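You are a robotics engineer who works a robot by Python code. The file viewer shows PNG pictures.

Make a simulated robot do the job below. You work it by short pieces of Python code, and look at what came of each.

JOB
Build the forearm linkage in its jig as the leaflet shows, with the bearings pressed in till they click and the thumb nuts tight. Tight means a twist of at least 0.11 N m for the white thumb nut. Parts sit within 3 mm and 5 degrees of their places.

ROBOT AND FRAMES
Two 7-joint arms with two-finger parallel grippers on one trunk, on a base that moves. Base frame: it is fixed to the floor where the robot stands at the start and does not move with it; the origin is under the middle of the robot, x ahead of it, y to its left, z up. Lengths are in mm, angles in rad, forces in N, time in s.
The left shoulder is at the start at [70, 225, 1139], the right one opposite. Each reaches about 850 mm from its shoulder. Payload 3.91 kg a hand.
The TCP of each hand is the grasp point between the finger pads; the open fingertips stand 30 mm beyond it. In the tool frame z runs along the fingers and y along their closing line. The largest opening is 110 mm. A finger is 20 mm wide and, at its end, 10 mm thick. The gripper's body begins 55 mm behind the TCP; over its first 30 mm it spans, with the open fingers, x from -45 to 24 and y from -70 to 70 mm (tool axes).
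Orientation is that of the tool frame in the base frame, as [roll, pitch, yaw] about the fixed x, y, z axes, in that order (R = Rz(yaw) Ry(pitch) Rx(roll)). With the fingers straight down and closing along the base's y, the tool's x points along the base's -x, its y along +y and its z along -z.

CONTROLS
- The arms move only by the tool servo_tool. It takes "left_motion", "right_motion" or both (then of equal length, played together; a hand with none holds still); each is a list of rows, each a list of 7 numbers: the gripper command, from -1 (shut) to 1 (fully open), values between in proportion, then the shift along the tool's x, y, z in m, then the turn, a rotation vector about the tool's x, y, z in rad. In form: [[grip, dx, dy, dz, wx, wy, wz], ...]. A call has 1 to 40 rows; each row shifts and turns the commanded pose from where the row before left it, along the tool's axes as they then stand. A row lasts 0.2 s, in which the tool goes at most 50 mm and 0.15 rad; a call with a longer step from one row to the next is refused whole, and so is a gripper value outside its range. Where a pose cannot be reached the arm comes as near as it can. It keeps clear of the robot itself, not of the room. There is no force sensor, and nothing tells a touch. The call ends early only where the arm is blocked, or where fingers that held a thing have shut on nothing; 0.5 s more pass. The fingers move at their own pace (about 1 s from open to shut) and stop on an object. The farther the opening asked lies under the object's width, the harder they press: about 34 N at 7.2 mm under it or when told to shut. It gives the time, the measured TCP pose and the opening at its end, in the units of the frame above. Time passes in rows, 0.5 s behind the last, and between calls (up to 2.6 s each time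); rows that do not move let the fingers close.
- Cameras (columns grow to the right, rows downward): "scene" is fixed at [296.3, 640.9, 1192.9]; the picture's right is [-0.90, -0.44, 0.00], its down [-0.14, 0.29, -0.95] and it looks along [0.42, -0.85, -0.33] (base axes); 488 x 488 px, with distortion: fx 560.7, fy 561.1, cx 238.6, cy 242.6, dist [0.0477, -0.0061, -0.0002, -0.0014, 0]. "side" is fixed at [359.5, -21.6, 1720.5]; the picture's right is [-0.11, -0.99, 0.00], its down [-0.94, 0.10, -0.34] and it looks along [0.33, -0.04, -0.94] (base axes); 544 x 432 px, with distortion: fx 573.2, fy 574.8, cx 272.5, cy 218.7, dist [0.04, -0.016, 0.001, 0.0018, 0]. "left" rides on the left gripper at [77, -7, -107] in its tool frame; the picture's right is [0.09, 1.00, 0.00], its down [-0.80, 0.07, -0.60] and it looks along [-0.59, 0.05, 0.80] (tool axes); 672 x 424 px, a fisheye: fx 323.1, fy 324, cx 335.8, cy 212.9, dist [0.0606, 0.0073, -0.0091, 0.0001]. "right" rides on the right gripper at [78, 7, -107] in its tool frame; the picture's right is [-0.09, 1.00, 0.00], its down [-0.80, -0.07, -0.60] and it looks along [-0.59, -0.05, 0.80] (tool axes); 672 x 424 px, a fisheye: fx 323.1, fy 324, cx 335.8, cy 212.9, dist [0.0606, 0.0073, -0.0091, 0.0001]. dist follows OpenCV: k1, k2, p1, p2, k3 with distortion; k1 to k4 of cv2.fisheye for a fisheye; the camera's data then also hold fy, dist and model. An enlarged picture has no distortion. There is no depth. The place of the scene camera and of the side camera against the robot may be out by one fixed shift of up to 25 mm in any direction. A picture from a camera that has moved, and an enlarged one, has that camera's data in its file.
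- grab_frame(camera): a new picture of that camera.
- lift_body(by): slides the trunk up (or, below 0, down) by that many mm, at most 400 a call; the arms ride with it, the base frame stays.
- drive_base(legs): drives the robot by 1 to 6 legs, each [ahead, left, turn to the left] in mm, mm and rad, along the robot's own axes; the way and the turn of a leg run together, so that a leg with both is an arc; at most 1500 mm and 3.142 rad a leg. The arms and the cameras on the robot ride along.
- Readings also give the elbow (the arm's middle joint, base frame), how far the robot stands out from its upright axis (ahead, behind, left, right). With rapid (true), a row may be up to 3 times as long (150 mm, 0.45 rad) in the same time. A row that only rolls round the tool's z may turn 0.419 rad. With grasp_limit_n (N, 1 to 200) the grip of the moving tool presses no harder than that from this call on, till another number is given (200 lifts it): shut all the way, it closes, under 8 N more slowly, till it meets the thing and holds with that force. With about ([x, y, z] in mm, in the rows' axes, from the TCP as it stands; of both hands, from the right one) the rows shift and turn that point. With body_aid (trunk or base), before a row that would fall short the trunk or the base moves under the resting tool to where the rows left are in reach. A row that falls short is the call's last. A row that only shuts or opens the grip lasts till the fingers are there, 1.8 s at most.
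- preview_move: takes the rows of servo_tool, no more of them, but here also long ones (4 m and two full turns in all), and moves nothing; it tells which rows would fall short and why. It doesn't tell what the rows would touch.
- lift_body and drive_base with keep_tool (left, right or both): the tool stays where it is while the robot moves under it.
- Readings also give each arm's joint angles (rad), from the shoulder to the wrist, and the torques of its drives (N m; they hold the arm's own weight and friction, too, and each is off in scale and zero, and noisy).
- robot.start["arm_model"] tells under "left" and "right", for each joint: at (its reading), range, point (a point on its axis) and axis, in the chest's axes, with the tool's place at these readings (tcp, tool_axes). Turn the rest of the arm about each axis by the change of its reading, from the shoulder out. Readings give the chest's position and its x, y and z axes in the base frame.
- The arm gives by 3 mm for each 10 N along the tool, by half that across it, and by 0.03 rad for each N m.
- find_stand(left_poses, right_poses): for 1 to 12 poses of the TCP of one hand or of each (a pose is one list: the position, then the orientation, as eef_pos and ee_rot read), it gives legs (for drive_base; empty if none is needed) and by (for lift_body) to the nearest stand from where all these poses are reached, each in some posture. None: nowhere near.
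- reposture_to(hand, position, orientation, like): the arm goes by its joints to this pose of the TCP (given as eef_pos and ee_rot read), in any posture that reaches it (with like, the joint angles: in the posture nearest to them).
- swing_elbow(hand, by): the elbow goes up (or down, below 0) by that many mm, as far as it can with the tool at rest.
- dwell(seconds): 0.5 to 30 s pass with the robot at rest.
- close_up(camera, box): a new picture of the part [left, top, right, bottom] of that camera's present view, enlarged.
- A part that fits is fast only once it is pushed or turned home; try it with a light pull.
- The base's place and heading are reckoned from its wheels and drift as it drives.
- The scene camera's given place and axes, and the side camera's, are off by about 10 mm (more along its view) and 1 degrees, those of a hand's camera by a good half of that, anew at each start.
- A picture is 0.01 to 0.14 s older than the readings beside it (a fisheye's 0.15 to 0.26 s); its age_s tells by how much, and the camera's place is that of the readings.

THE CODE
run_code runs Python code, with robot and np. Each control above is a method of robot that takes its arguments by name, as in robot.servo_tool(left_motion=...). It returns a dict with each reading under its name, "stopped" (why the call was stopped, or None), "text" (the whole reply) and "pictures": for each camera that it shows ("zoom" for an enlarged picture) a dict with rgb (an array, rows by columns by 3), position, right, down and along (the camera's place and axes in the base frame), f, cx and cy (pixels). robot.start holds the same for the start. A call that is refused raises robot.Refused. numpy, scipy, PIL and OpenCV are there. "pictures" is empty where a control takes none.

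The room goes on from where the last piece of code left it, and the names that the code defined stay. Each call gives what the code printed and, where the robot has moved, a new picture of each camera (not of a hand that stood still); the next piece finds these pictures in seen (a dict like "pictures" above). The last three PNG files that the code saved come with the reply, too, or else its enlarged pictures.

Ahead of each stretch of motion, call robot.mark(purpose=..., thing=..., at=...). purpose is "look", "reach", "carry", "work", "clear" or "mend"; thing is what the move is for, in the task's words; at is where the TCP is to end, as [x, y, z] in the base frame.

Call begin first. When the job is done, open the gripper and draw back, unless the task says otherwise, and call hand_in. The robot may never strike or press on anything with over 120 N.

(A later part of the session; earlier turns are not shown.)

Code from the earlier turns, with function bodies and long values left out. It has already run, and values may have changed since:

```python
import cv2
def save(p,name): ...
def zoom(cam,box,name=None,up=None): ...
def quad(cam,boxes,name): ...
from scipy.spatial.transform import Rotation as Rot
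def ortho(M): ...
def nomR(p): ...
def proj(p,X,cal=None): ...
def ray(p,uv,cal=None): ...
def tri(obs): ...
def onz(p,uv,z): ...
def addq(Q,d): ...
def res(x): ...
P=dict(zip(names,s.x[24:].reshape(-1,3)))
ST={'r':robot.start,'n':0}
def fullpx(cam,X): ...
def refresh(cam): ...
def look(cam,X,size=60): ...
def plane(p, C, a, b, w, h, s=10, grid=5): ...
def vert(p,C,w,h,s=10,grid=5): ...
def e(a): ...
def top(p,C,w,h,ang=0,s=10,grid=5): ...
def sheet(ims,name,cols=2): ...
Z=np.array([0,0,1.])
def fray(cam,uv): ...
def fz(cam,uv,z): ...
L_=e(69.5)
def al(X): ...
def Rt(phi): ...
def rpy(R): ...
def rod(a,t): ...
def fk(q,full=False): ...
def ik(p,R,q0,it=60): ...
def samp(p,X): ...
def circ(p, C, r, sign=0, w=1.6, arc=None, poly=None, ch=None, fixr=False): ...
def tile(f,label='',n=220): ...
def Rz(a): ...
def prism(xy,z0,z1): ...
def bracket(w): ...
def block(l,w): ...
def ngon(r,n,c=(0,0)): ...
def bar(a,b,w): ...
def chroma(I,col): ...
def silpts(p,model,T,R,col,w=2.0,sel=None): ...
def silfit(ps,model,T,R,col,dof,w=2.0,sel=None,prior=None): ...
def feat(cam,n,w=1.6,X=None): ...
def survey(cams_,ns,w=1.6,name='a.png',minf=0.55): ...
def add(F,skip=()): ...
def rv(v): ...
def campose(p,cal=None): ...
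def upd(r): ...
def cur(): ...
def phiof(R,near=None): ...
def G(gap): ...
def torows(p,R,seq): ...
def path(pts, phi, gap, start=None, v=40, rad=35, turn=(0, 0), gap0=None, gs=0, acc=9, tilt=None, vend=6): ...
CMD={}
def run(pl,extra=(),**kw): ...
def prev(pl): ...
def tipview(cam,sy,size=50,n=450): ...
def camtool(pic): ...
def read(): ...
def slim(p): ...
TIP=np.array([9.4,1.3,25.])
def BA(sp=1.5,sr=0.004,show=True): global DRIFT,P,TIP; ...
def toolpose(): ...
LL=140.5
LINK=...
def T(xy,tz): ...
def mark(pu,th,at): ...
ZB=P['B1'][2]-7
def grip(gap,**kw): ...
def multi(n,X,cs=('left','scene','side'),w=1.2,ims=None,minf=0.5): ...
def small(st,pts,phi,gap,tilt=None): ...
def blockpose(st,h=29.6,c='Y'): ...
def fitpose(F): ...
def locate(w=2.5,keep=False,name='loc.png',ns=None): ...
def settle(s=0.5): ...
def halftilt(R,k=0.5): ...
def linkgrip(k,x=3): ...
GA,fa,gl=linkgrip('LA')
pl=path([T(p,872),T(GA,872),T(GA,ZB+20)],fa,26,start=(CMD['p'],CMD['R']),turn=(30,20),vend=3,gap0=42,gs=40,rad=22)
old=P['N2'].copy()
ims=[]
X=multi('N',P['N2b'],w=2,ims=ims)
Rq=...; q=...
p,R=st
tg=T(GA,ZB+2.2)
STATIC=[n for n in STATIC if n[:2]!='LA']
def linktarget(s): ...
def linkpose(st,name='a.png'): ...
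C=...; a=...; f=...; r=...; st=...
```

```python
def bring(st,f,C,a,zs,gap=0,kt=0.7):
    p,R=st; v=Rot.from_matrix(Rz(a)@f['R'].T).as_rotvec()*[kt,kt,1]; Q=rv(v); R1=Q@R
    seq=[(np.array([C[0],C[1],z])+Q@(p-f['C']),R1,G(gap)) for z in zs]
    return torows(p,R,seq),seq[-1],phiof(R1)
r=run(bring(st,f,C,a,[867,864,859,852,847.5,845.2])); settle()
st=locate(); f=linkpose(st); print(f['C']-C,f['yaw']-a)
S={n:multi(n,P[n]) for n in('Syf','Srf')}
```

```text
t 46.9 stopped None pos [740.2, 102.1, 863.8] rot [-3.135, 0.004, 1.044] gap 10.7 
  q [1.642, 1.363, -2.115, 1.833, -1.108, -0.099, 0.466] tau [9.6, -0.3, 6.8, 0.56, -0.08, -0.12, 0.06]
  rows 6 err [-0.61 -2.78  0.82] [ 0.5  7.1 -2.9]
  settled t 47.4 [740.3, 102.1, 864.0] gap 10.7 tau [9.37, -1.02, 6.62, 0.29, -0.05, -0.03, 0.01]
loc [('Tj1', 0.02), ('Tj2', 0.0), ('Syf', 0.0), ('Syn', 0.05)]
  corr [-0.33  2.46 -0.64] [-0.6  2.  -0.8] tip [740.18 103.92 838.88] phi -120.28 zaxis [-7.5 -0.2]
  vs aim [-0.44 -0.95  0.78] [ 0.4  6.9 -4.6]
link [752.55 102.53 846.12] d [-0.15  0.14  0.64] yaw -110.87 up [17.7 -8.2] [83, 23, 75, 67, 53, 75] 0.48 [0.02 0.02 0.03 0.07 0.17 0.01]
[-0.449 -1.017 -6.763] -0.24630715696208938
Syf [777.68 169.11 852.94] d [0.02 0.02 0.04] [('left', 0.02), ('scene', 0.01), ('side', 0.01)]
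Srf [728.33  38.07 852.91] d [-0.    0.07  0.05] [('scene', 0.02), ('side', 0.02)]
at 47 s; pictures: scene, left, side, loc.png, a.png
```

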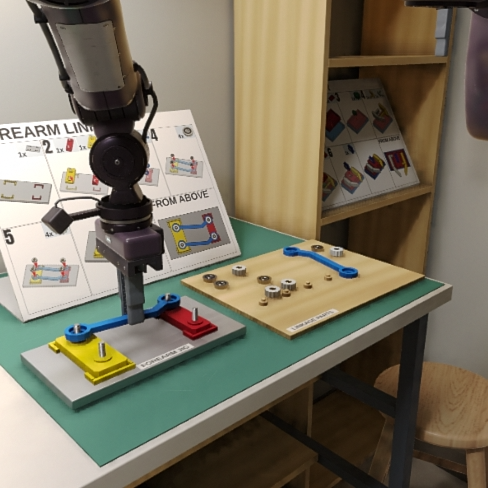

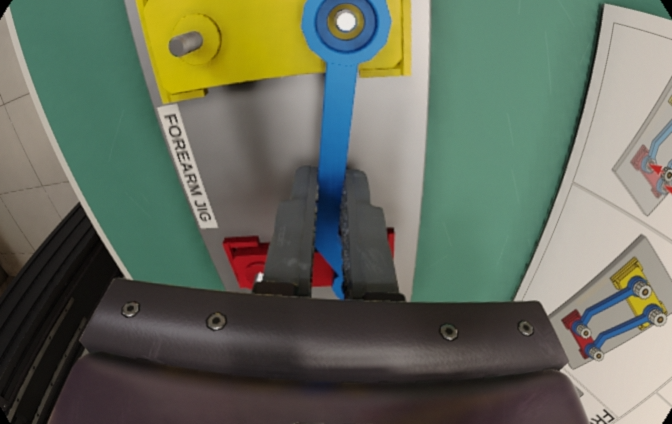

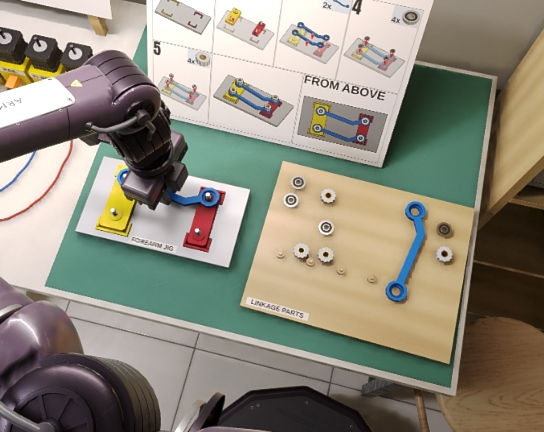

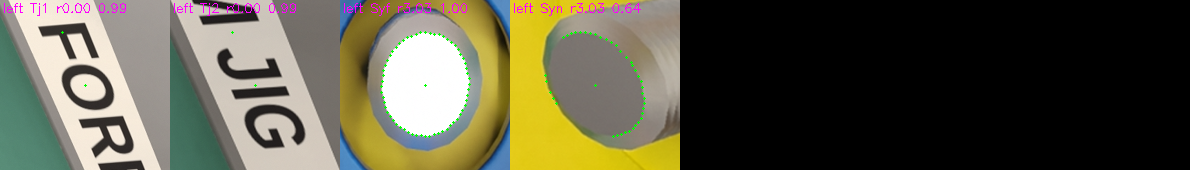

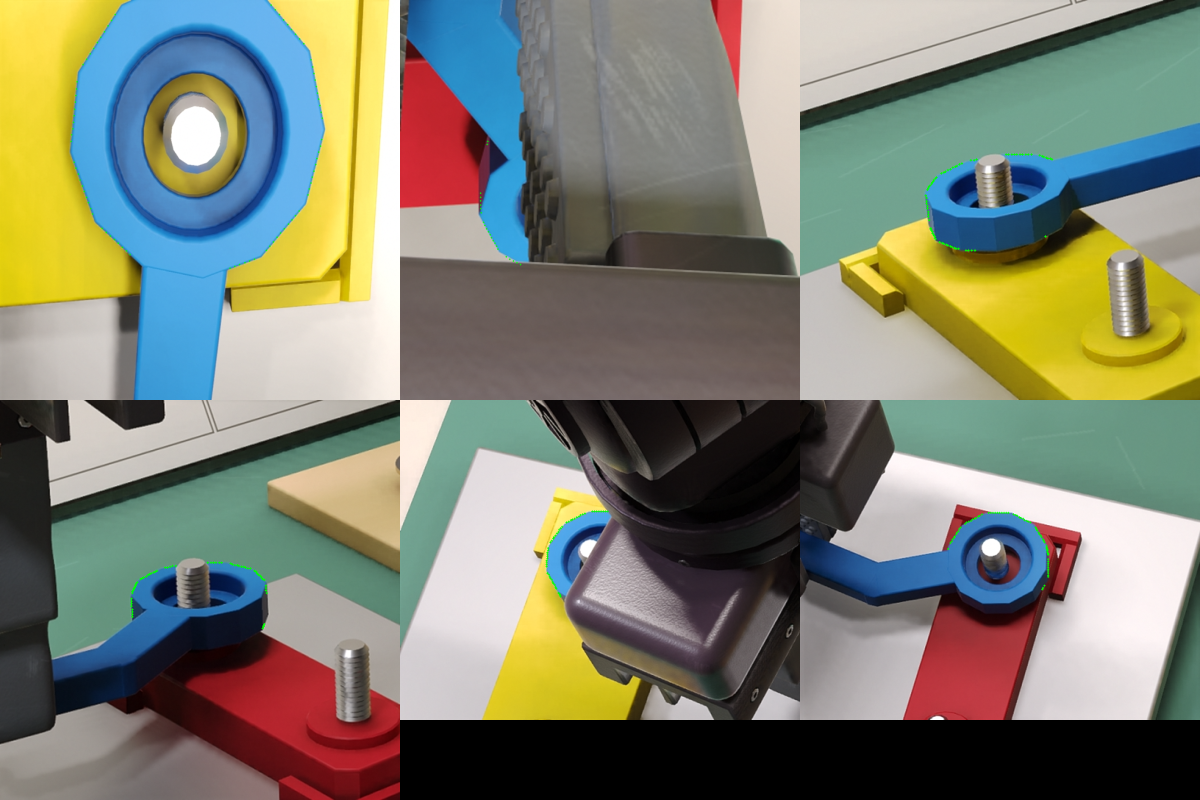

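```python
def bring(st,f,C,a,zs,gap=0,kt=0.5):
    p,R=st; v=Rot.from_matrix(Rt(phiof(R))@R.T).as_rotvec()*kt; v[2]=np.radians(a-f['yaw']); Q=rv(v); R1=Q@R
    seq=[(np.array([C[0],C[1],z])+Q@(p-f['C']),R1,G(gap)) for z in zs]
    return torows(p,R,seq),seq[-1],phiof(R1)
r=run(bring(st,f,C,a,[844.8,843.6])); settle()
st=locate(name=None); f=linkpose(st); print(f['C']-C,f['yaw']-a)
```

```text
t 48.2 stopped None pos [741.9, 103.4, 862.0] rot [3.139, 0.004, 1.053] gap 10.7 
  q [1.637, 1.367, -2.115, 1.827, -1.094, -0.103, 0.468] tau [8.31, -1.16, 6.21, 0.23, 0.09, 0.0, 0.03]
  rows 2 err [ 1.15 -1.49  0.8 ] [-4.6 -4.   6.5]
  settled t 48.7 [741.9, 103.3, 862.0] gap 10.7 tau [8.74, -0.38, 5.97, 0.24, 0.12, 0.0, 0.02]
loc [('Tj1', 0.02), ('Tj2', 0.02), ('Syf', 0.01), ('Syn', 0.04)]
  corr [-0.16  1.92 -1.75] [-1.   1.3 -1.7] tip [741.26 104.96 836.32] phi -119.74 zaxis [-2.7 -1.8]
  vs aim [0.58 0.12 0.01] [-1.6 -1.   5.3]
link [753.59 103.68 843.74] d [-0.16  0.11  0.75] yaw -110.31 up [11.5 -5.9] [83, 21, 54, 63, 54, 71] 0.39 [0.03 0.02 0.04 0.09 0.22 0.01]
[ 0.595  0.133 -9.141] 0.3085350019774893
at 49 s; pictures: scene, side, a.png
```

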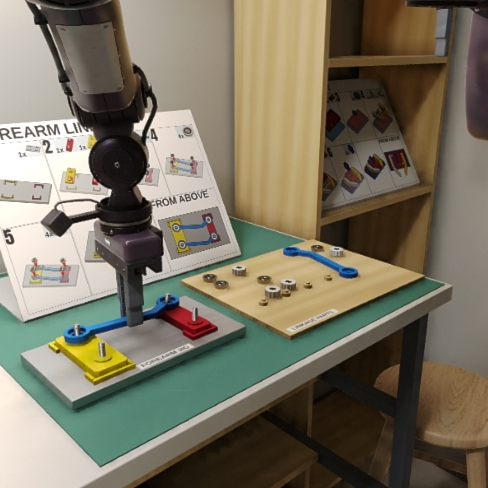

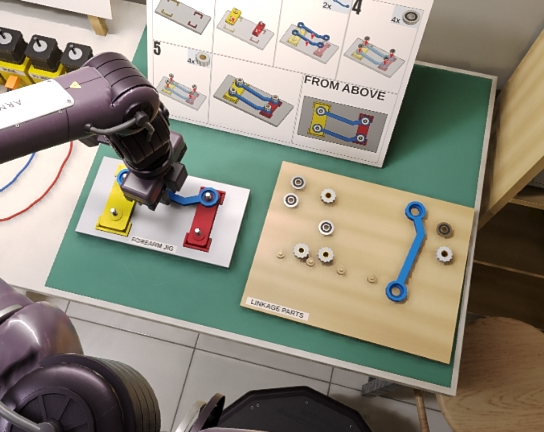

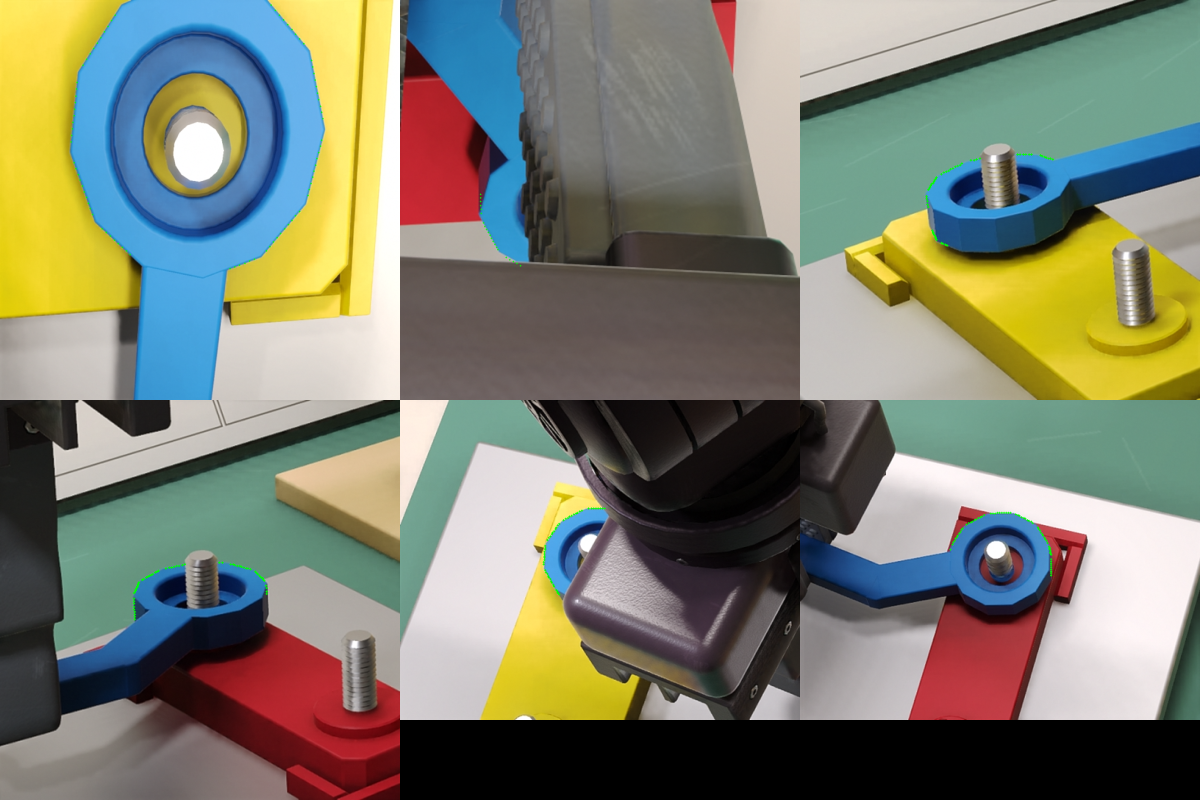

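```python
r=run(bring(st,f,C,a+0.08,[843.0],kt=0)); settle()
st=locate(name=None); f=linkpose(st); print(f['C']-C,f['yaw']-a)
```

```text
t 49.0 stopped None pos [741.8, 103.3, 861.9] rot [3.138, 0.004, 1.053] gap 10.7 
  q [1.635, 1.368, -2.115, 1.829, -1.093, -0.106, 0.468] tau [6.87, -0.76, 5.18, 1.38, 0.06, 0.35, 0.1]
  rows 1 err [ 1.06 -1.62  1.43] [-3.5 -3.9  5.2]
  settled t 49.5 [741.6, 103.2, 861.9] gap 10.7 tau [7.66, -0.61, 5.07, 0.79, 0.0, 0.34, 0.02]
loc [('Tj1', 0.01), ('Tj2', 0.02), ('Syf', 0.01), ('Syn', 0.04)]
  corr [-0.22  1.93 -1.69] [-1.   0.8 -1.7] tip [741.02 104.87 836.35] phi -119.74 zaxis [-0.3 -2.5]
  vs aim [0.29 0.01 0.77] [-0.7 -2.5  3.9]
link [753.34 103.57 843.74] d [-0.16  0.1   0.69] yaw -110.31 up [12.  -6.1] [83, 21, 54, 63, 53, 72] 0.39 [0.03 0.02 0.05 0.1  0.23 0.01]
[ 0.345  0.028 -9.143] 0.3050365837712832
at 50 s; pictures: scene, side, a.png
```

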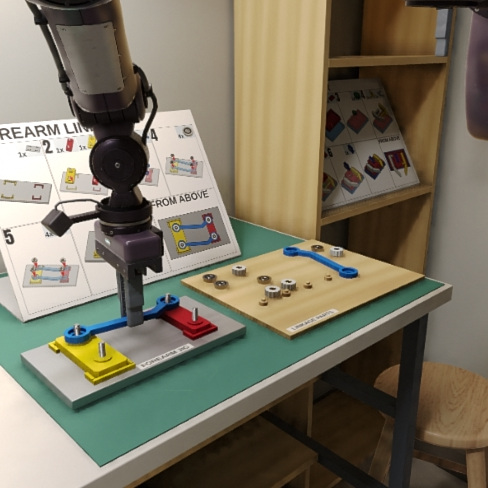

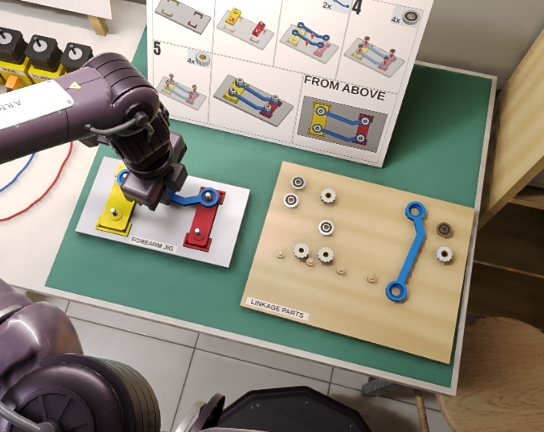

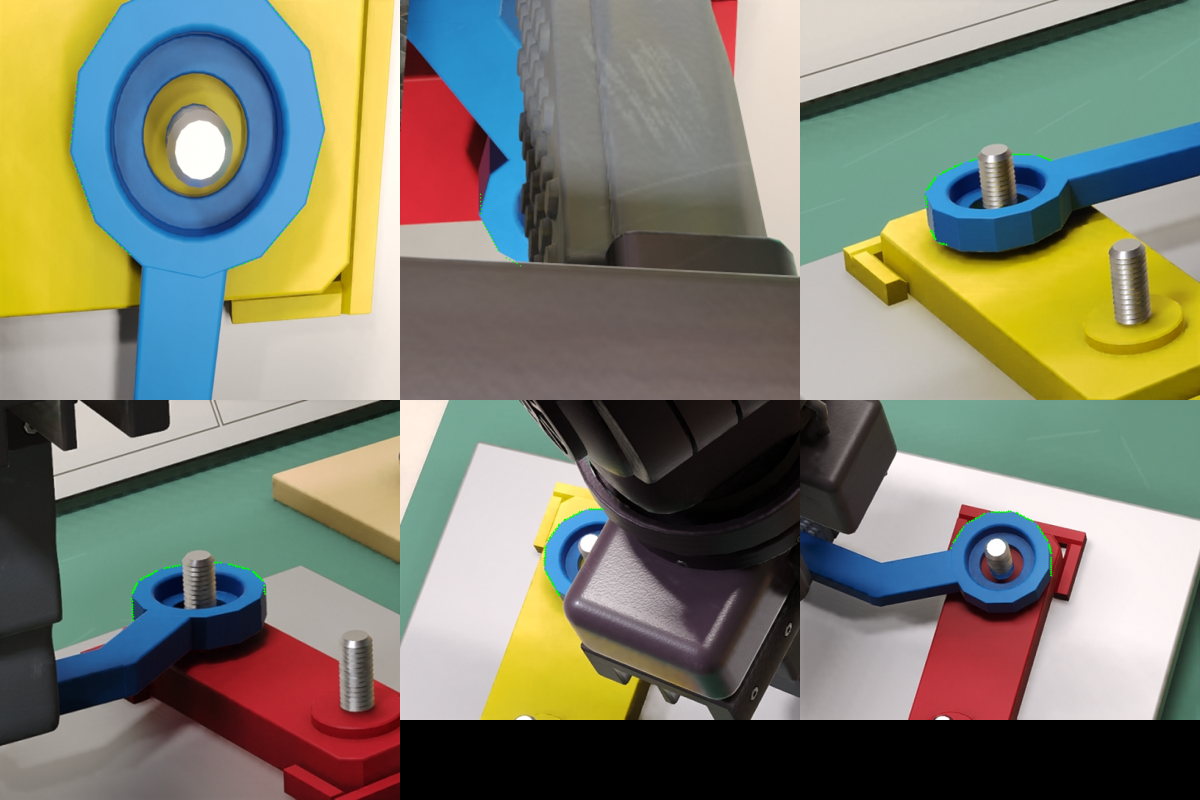

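```python
r=run(bring(st,f,C+np.array([0.1,0,0]),a,[843.75],kt=0)); settle()
st=locate(name=None); f=linkpose(st); print(f['C']-C,f['yaw']-a)
def eyes(f,s):
    for k,n in((-1,'Sy'+s),(1,'Sr'+s)): print(n,(f['C']+f['R']@[k*LL/2,0,0]-P[n]).round(2))
eyes(f,'f')
```

```text
t 49.9 stopped None pos [741.6, 103.2, 861.9] rot [3.137, 0.004, 1.047] gap 10.7 
  q [1.635, 1.367, -2.115, 1.831, -1.093, -0.106, 0.463] tau [7.4, -0.35, 5.23, 0.09, 0.12, 0.05, -0.1]
  rows 1 err [ 0.81 -1.77  0.65] [-3.3 -2.3  0.6]
  settled t 50.4 [741.6, 103.2, 861.9] gap 10.7 tau [7.61, -0.49, 5.25, 0.43, 0.02, 0.04, -0.06]
loc [('Tj1', 0.03), ('Tj2', 0.03), ('Syf', 0.01), ('Syn', 0.05)]
  corr [-0.28  1.94 -1.66] [-1.1  0.7 -1.6] tip [741.05 104.82 836.38] phi -120.09 zaxis [ 0.6 -2.9]
  vs aim [ 0.24 -0.08  0.03] [-0.5 -0.9 -0.8]
link [753.33 103.46 843.75] d [-0.18  0.11  0.65] yaw -110.66 up [11.4 -6.2] [83, 21, 54, 63, 52, 72] 0.45 [0.03 0.02 0.05 0.1  0.23 0.01]
[ 0.338 -0.087 -9.134] -0.04526937936998365
Syf [ 0.47  0.1  -9.03]
Srf [ 0.21 -0.27 -9.24]
at 50 s; pictures: scene, side, a.png
```

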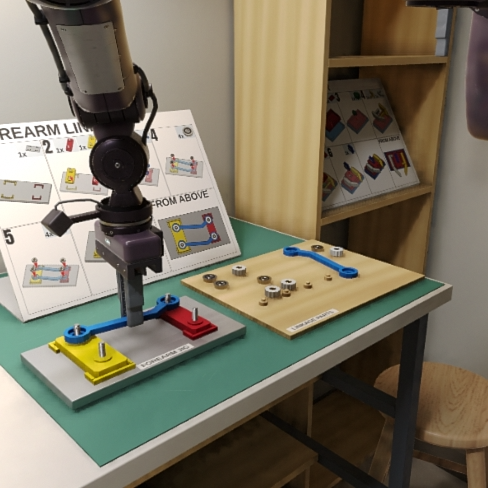

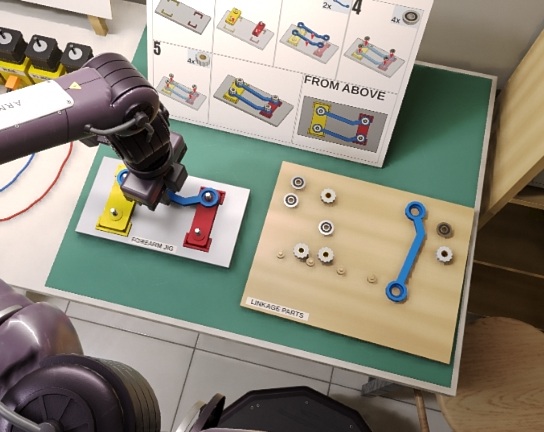

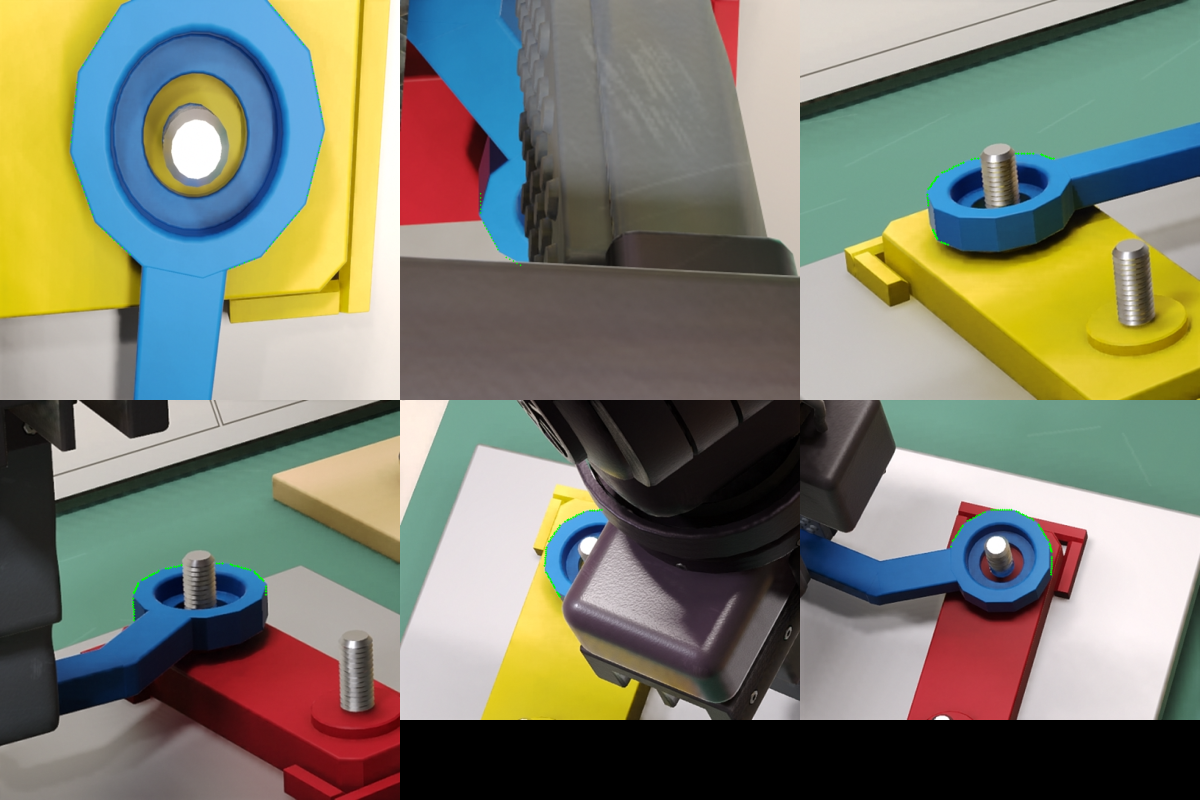

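```python
p,R=st; mark('clear','first blue link',p+Z*40); grip(26)
GB,fb,gl=linkgrip('LB'); print(GB,fb)
mark('reach','second blue link',T(GB,ZB+2))
pl=path([T(p,876),T(GB+[1,2,0],876),T(GB+[1,2,0],ZB+20)],fb,26,start=st,turn=(25,20),vend=3,rad=20); prev(pl)
r=run(pl); settle()
st=locate(); add(ST['F'],skip=['Syf','Syn','Srn','Srf','N2b'])
def placed(s,cs=('scene','side')):
    C,a,_=linktarget(s); C=np.r_[C[:2],843.6]
    ps=[look(c,C+Rz(a)@[k*LL/2,0,-3],55 if c=='left' else 100 if c=='scene' else 130) for c in cs for k in(-1,1)]
    f=silfit(ps,LINK,C,Rz(a),'b',[0,1,2,5],2.0,sel=[0,1]); print(f['n'],f['rms']); eyes(f,s); return f
placed('f');
```

```text
t 51.2 stopped None pos [740.4, 102.2, 860.4] rot [3.14, 0.004, 1.043] gap 26.0 
  q [1.632, 1.365, -2.117, 1.827, -1.087, -0.106, 0.457] tau [9.05, -0.64, 6.67, 0.45, -0.12, -0.01, 0.06]
[ 606.911 -282.829  822.517] -33.27884093567127
16 every row is in reach
t 55.3 stopped None pos [604.5, -283.4, 858.5] rot [-3.139, 0.003, 2.559] gap 26.0 
  q [1.405, 0.192, -1.808, 1.391, -1.271, -0.117, 2.742] tau [16.4, -0.07, 7.06, 0.59, 0.02, -0.02, 0.0]
  rows 16 err [-3.41 -2.57 -0.  ] [-3.8 -1.1 -1.8]
  settled t 55.8 [604.5, -283.4, 858.6] gap 26.0 tau [16.03, -1.07, 7.05, 0.49, -0.02, 0.02, 0.03]
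loc [('B1', 0.02), ('B2', 0.03), ('B3', 0.04), ('N1', 0.02), ('N3', 0.1), ('N4', 0.02), ('N2b', 0.03)]
  corr [-1.98  1.36 -0.49] [-2.7 -0.3 -1.6] tip [ 604.88 -281.86  834.31] phi -33.42 zaxis [-0.4 -4.4]
  vs aim [-3.03 -0.92  0.7 ] [-4.4  0.4 -2.4]
[54, 62, 83] 0.15073868490506023
Syf [ 0.85 -0.13 -9.3 ]
Srf [-0.26 -0.18 -9.26]
at 56 s; pictures: scene, left, side, loc.png
```

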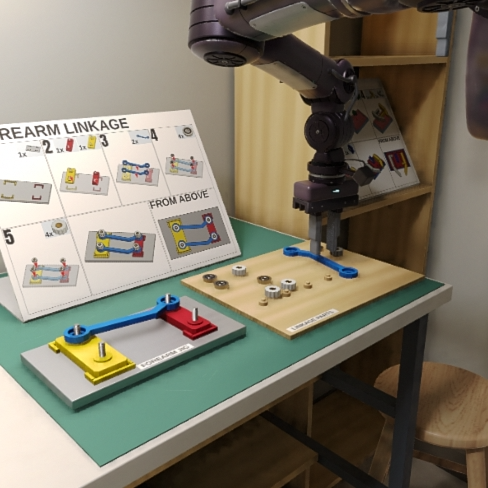

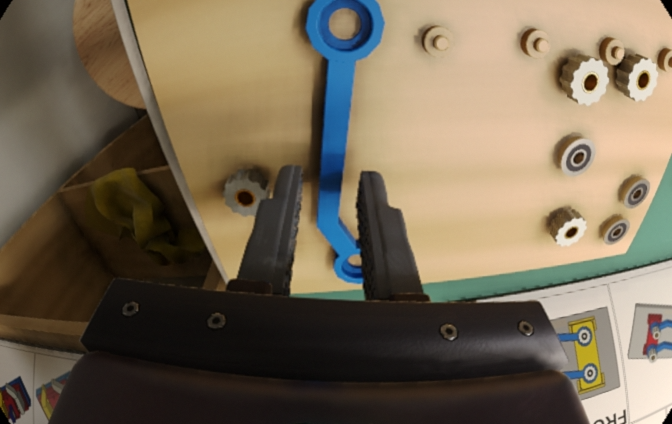

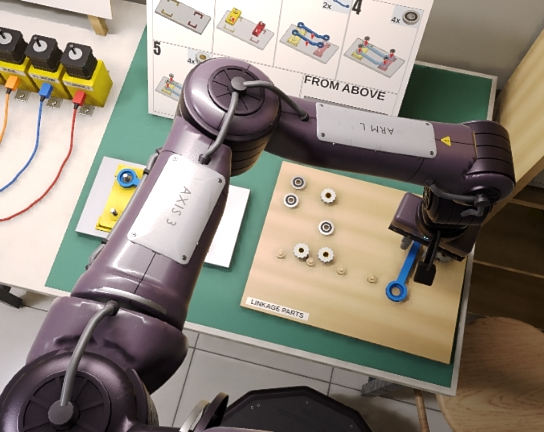

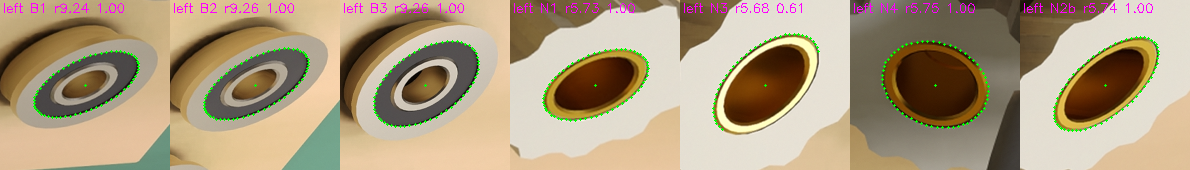

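```python
p,R=st; tg=T(GB,ZB+2.2)
r=run(small(st,[tg+Z*11,tg+Z*4,tg],fb,26,halftilt(R)))
r=grip(0); STATIC=[n for n in STATIC if n[:2]!='LB']
if 9<r['left_finger_gap']<14:
    C,a,_=linktarget('n'); g=C+Rz(a)@gl; mark('carry','second blue link',T(g,836.4)); g=g-[2.2,1,0]
    r=run(path([T(GB,876),T(g,876),T(g,863)],a-9.45+0.3,0,start=(CMD['p'],CMD['R']),turn=(30,5),vend=3,rad=25)); settle()
    st=locate(); f=linkpose(st); print(f['C']-C,f['yaw']-a); eyes(f,'n')
```

```text
t 56.9 stopped None pos [607.4, -282.4, 841.6] rot [-3.139, 0.001, 2.558] gap 26.0 
  q [1.388, 0.173, -1.847, 1.347, -1.227, -0.112, 2.721] tau [15.51, -1.39, 6.53, 0.28, 0.11, -0.07, 0.0]
  rows 3 err [0.49 0.43 0.9 ] [-0.5  0.4 -2.8]
t 57.6 stopped None pos [606.9, -283.5, 842.1] rot [-3.14, 0.001, 2.558] gap 10.7 
  q [1.388, 0.171, -1.847, 1.342, -1.229, -0.11, 2.719] tau [16.31, -0.84, 6.92, 0.45, -0.02, 0.02, 0.02]
t 62.0 stopped None pos [680.7, 124.7, 888.7] rot [3.14, 0.001, 1.052] gap 10.7 
  q [1.66, 1.588, -2.07, 2.082, -1.206, -0.201, 0.492] tau [6.04, -1.53, 6.2, 1.41, -0.01, -0.06, 0.08]
  rows 16 err [ 0.7  -1.07  0.81] [-1.7 -0.9  1.2]
  settled t 62.5 [680.6, 124.7, 888.6] gap 10.7 tau [6.38, -0.71, 6.24, 1.16, -0.02, -0.04, 0.01]
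loc [('Tj1', 0.04), ('Syf', 0.03), ('Syn', 0.01), ('Srf', 0.06)]
  corr [-0.06  3.24 -0.6 ] [-2.2  0.1  1.2] tip [680.98 128.01 863.11] phi -119.75 zaxis [1.3 1.5]
  vs aim [0.95 2.21 0.11] [ 1.5 -1.3  0.7]
link [693.18 126.8  870.1 ] d [-0.27  0.22  0.28] yaw -110.34 up [ 1.4 -1.2] [85, 32, 46, 107, 43, 116] 0.41 [0.02 0.02 0.03 0.05 0.14 0.01]
[-1.484  1.525 17.198] 0.30687958536107374
Syn [-1.82  1.69 17.28]
Srn [-1.15  1.36 17.11]
at 63 s; pictures: scene, left, side, loc.png, a.png
```

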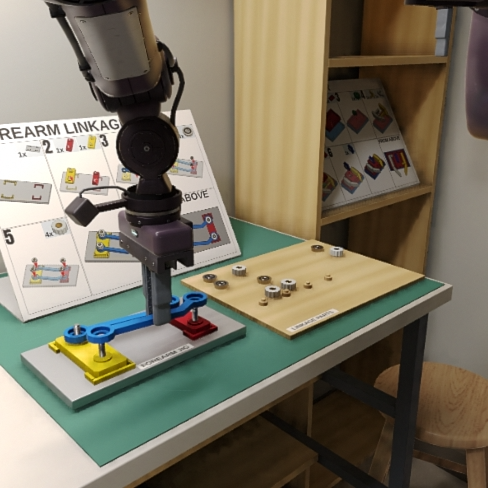

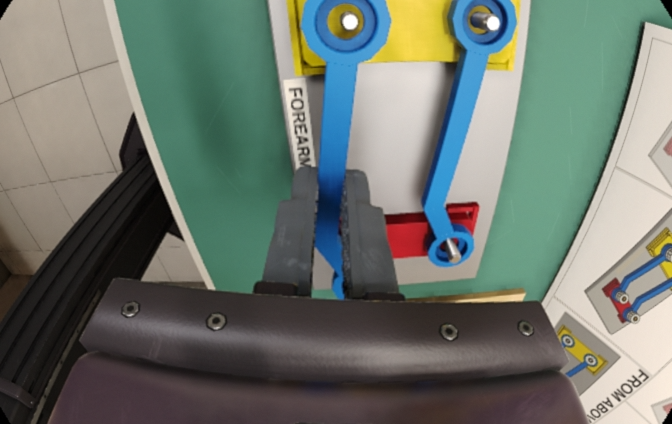

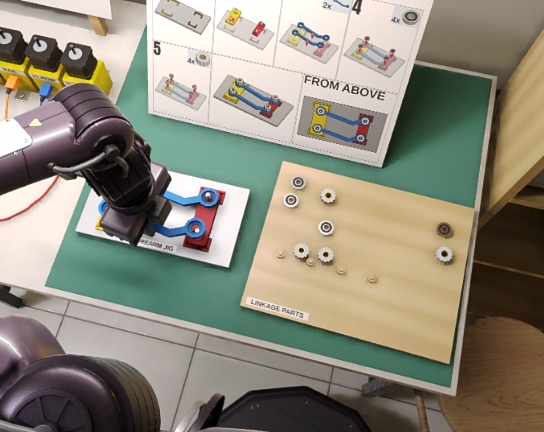

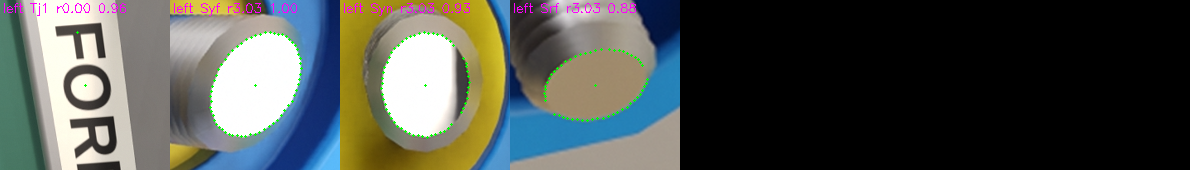

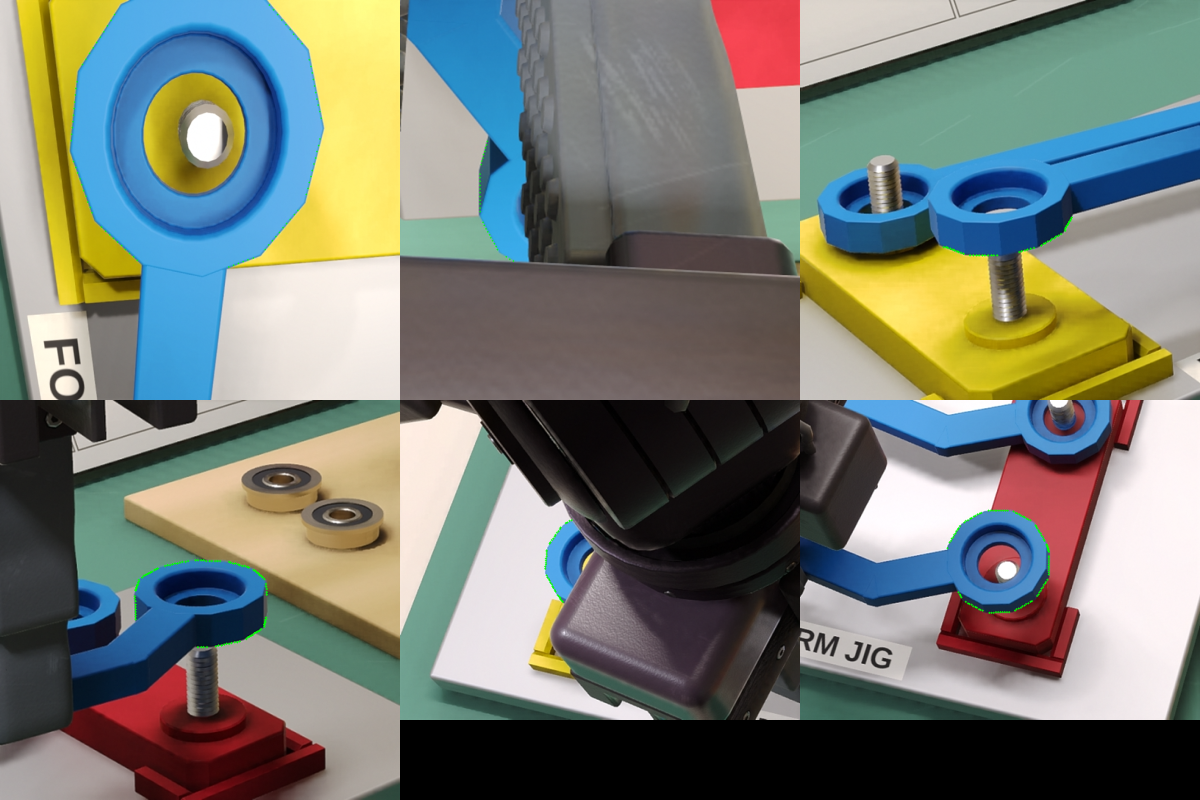

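```python
r=run(bring(st,f,C+[0,0.5,0],a+0.05,[867,864,859,852,847.5,844.8])); settle()
st=locate(name=None); f=linkpose(st); print(f['C']-C,f['yaw']-a); eyes(f,'n')
```

```text
t 64.0 stopped None pos [682.3, 124.2, 863.5] rot [-3.141, 0.001, 1.045] gap 10.7 
  q [1.6, 1.539, -2.103, 2.032, -1.11, -0.216, 0.466] tau [6.55, -0.17, 6.04, 1.19, 0.03, -0.09, 0.08]
  rows 6 err [-0.15 -2.82  0.8 ] [-1.3  1.6 -2.1]
  settled t 64.5 [682.3, 124.2, 863.7] gap 10.7 tau [7.14, 0.1, 6.13, 1.35, -0.05, -0.06, 0.03]
loc [('Tj1', 0.06), ('Syf', 0.04), ('Syn', 0.01), ('Srf', 0.05)]
  corr [ 0.68  2.4  -0.82] [-0.4  0.9  0. ] tip [682.65 126.93 837.74] phi -120.26 zaxis [0.2 1.3]
  vs aim [ 0.2  -0.12 -0.07] [ 0.5  0.4 -4.3]
link [694.84 125.62 844.69] d [-0.27  0.22  0.25] yaw -110.85 up [-1.2  0.9] [82, 29, 52, 76, 41, 73] 0.34 [0.03 0.02 0.04 0.1  0.23 0.01]
[ 0.178  0.34  -8.215] -0.20967129286250952
Syn [ 0.43  0.29 -8.2 ]
Srn [-0.08  0.4  -8.23]
at 65 s; pictures: scene, left, side, a.png
```

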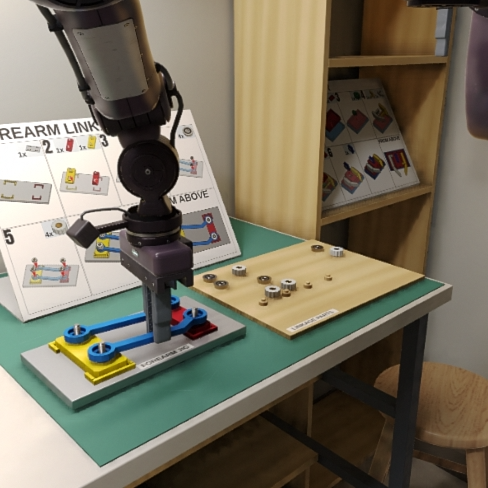

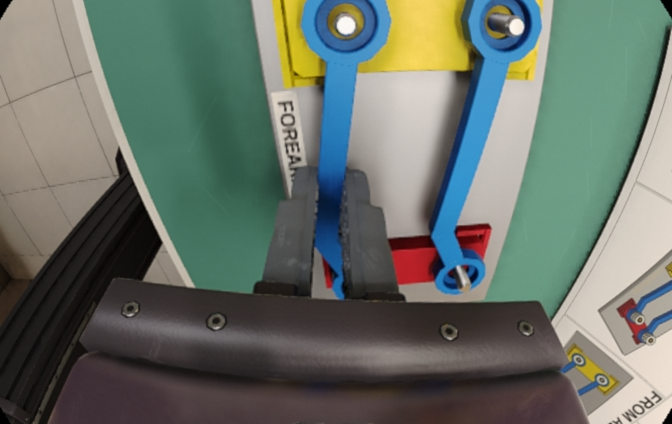

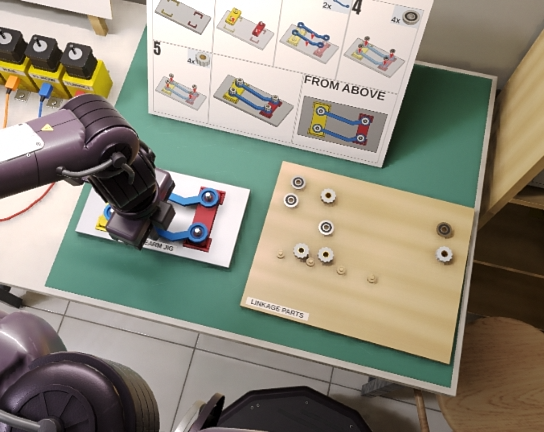

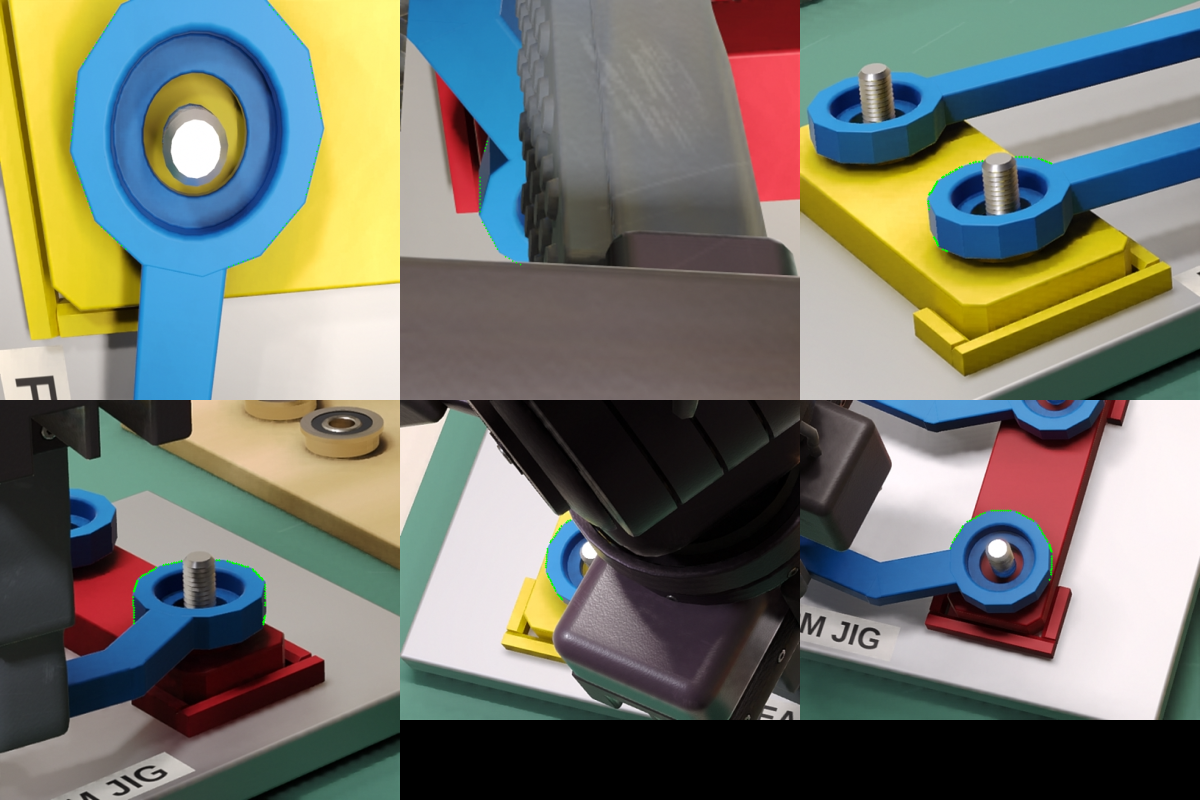

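```python
r=run(bring(st,f,C,a-0.1,[843.4],kt=0))
mark('clear','second blue link',CMD['p']+Z*40); grip(26); settle()
st=locate(name=None); placed('n',('left','scene','side')); placed('f',('left','scene','side'))
def clear(n,phi,others,gap=36):
    m=99
    for o in others:
        if o==n: continue
        d=P[o]-P[n]; x=abs(d@e(phi)); y=abs(d@e(phi+90)); rr=6.6 if o[0]=='P' else 12.6
        m=min(m,np.hypot(max(x-10,0),max(gap/2-y,y-gap/2-11,0))-rr)
    return m
loose=['B1','B2','B3','B4','N1','N2b','N3','N4','P1','P2','P3','P4']
phs=np.arange(-20,-200,-10); print('   ',phs)
for n in loose[:4]: print(n,np.array([clear(n,f_,loose) for f_ in phs]).round(0))
for n in loose[4:8]: print(n,np.array([clear(n,f_,loose[4:]) for f_ in phs]).round(0))
print('N2b last',np.array([clear('N2b',f_,loose[8:]) for f_ in phs]).round(0)); print('N3 last',np.array([clear('N3',f_,loose[8:]) for f_ in phs]).round(0))
```

```text
t 65.1 stopped None pos [681.9, 123.5, 862.6] rot [-3.141, -0.001, 1.045] gap 10.7 
  q [1.599, 1.539, -2.105, 2.033, -1.107, -0.222, 0.468] tau [6.12, -0.01, 5.75, 1.42, -0.05, -0.04, 0.08]
  rows 1 err [-0.56 -3.03  1.26] [-0.1  0.2  0.3]
t 65.9 stopped None pos [682.7, 122.7, 860.7] rot [-3.141, 0.001, 1.045] gap 26.0 
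  q [1.597, 1.534, -2.107, 2.03, -1.105, -0.22, 0.469] tau [6.5, 0.5, 6.07, 1.56, -0.04, -0.02, 0.01]
  settled t 66.4 [682.6, 122.7, 860.9] gap 26.0 tau [7.02, -0.11, 6.17, 1.12, 0.0, -0.02, 0.01]
loc [('Tj1', 0.03), ('Syf', 0.04), ('Syn', 0.02), ('Srf', 0.04)]
  corr [0.42 2.69 0.4 ] [-2.4 -0.2 -1.1] tip [681.94 126.42 835.91] phi -120.27 zaxis [-0.   1.9]
  vs aim [-0.52 -0.16 -0.54] [ 0.7  0.2 -2.1]
[81, 26, 50, 72, 42, 71] 0.37936705873355264
Syn [-0.27 -0.11 -9.15]
Srn [-0.83  0.02 -9.22]
[76, 87, 54, 21, 70] 0.34247540803798915
Syf [ 0.84 -0.06 -9.34]
Srf [-0.23 -0.12 -9.31]
    [ -20  -30  -40  -50  -60  -70  -80  -90 -100 -110 -120 -130 -140 -150 -160 -170 -180 -190]
B1 [13. 14. 14. 10.  7.  3. -1. -6. -8. -7. -7. -8. -8. -4.  1.  5.  8. 12.]
B2 [15. 17. 14. 10.  7.  3. -1. -6. -8. -7. -7. -8. -8. -4.  1.  5.  8. 12.]
B3 [26. 23. 19. 14. 10.  6.  5.  6.  6.  6.  5.  6. 10. 14. 15. 16. 19. 22.]
B4 [24. 20. 17. 13.  8.  4.  1.  1.  2.  2.  1.  1.  4.  9. 13. 17. 20. 24.]
N1 [78. 74. 69. 65. 62. 60. 59. 59. 61. 59. 59. 60. 61. 63. 65. 67. 71. 76.]
N2b [-4. -7. -7. -7. -7. -7. -7. -3. -0.  4.  7.  9.  5.  0. -4. -3. -3. -2.]
N3 [-2. -3. -3. -2. -2. -3.  0.  5.  8.  5.  1. -2. -6. -7. -7. -7. -7. -5.]
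N4 [86. 88. 91. 95. 99. 99. 99. 99. 99. 94. 90. 88. 86. 85. 86. 87. 86. 85.]
N2b last [-4. -7. -7. -7. -7. -7. -7. -3. -0.  4.  7.  9.  5.  0. -4. -3. -2. -2.]
N3 last [-2. -3. -2. -2. -2. -3.  0.  5.  8.  5.  1. -2. -6. -7. -7. -7. -7. -5.]
at 66 s; pictures: scene, left, side, 1033_zoom.png, 1034_zoom.png, 1035_zoom.png
```

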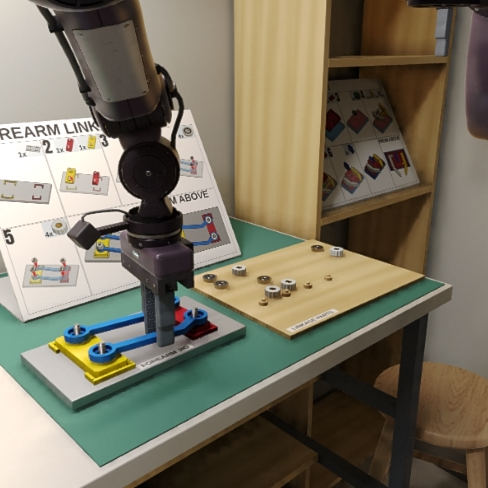

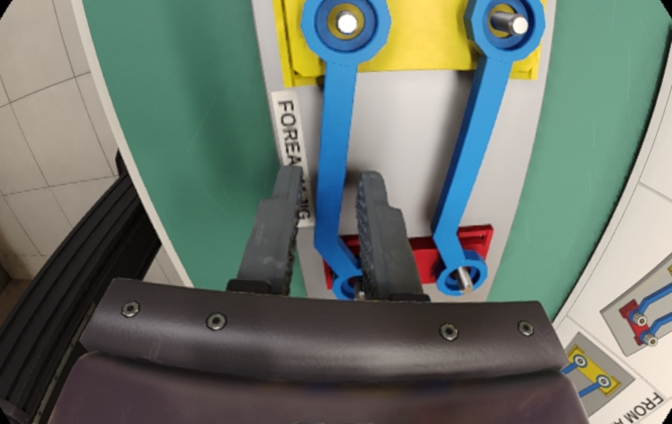

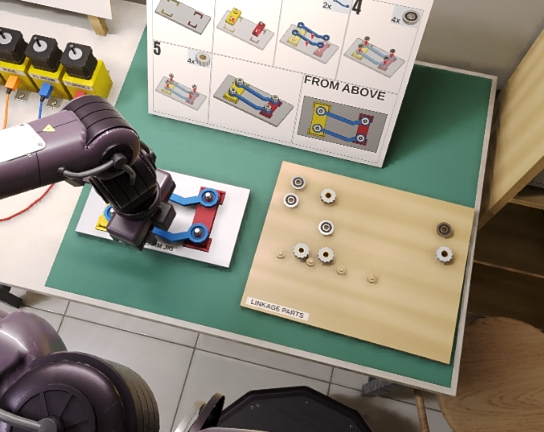

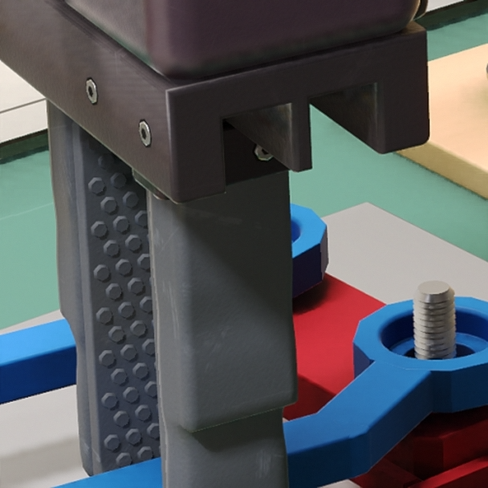

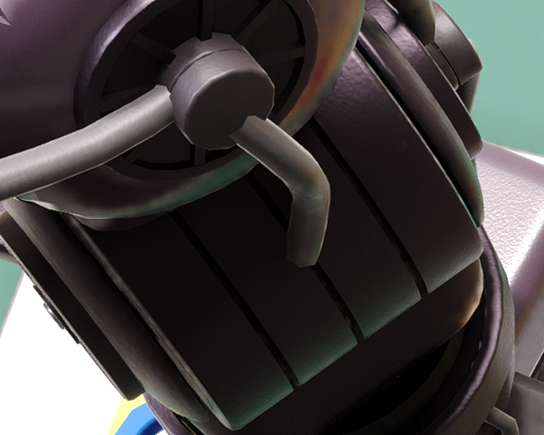

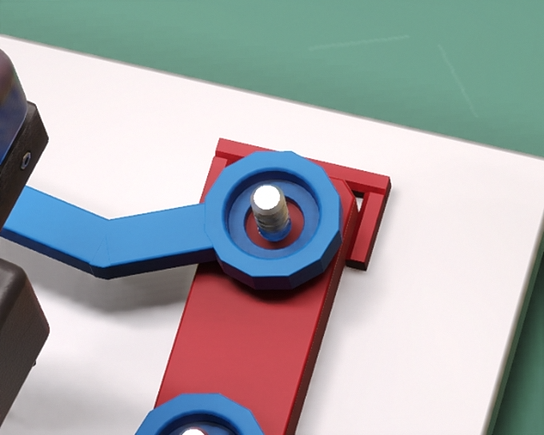

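```python
p,R=st; FB=-48.
mark('reach','first bearing',T(P['B2'],ZB+3))
r=run(path([T(p,874),T(P['B2'],874),T(P['B2'],ZB+14)],FB,36,start=st,turn=(22,20),vend=3,rad=20)); settle()
st=locate(); X=multi('B',P['B2'])
```

```text
t 69.5 stopped None pos [717.8, -99.7, 853.3] rot [3.139, -0.002, 2.305] gap 35.7 
  q [1.492, 0.771, -1.943, 1.66, -1.148, -0.098, 2.168] tau [14.95, 1.26, 6.84, 0.63, -0.02, -0.05, 0.02]
  rows 13 err [ 1.51 -2.82  0.8 ] [ 3.2 -0.6  1.2]
  settled t 70.0 [716.4, -100.6, 853.1] gap 35.7 tau [14.92, 1.25, 6.92, 0.63, -0.11, -0.11, 0.05]
loc [('B1', 0.02), ('B2', 0.03), ('B3', 0.03), ('B4', 0.05), ('N3', 0.05), ('N4', 0.02), ('N2b', 0.01), ('Srf', 0.02)]
  corr [ 0.35  1.1  -1.07] [ 0.8 -1.2 -0.4] tip [717.75 -98.16 827.84] phi -47.94 zaxis [-0.7  1.7]
  vs aim [ 1.48 -1.33  0.23] [1.7 0.7 1. ]
B [716.27 -96.82 820.65] d [-0.02  0.06  0.04] [('left', 0.02), ('scene', 0.02), ('side', 0.01)]
at 70 s; pictures: scene, left, side, loc.png
```

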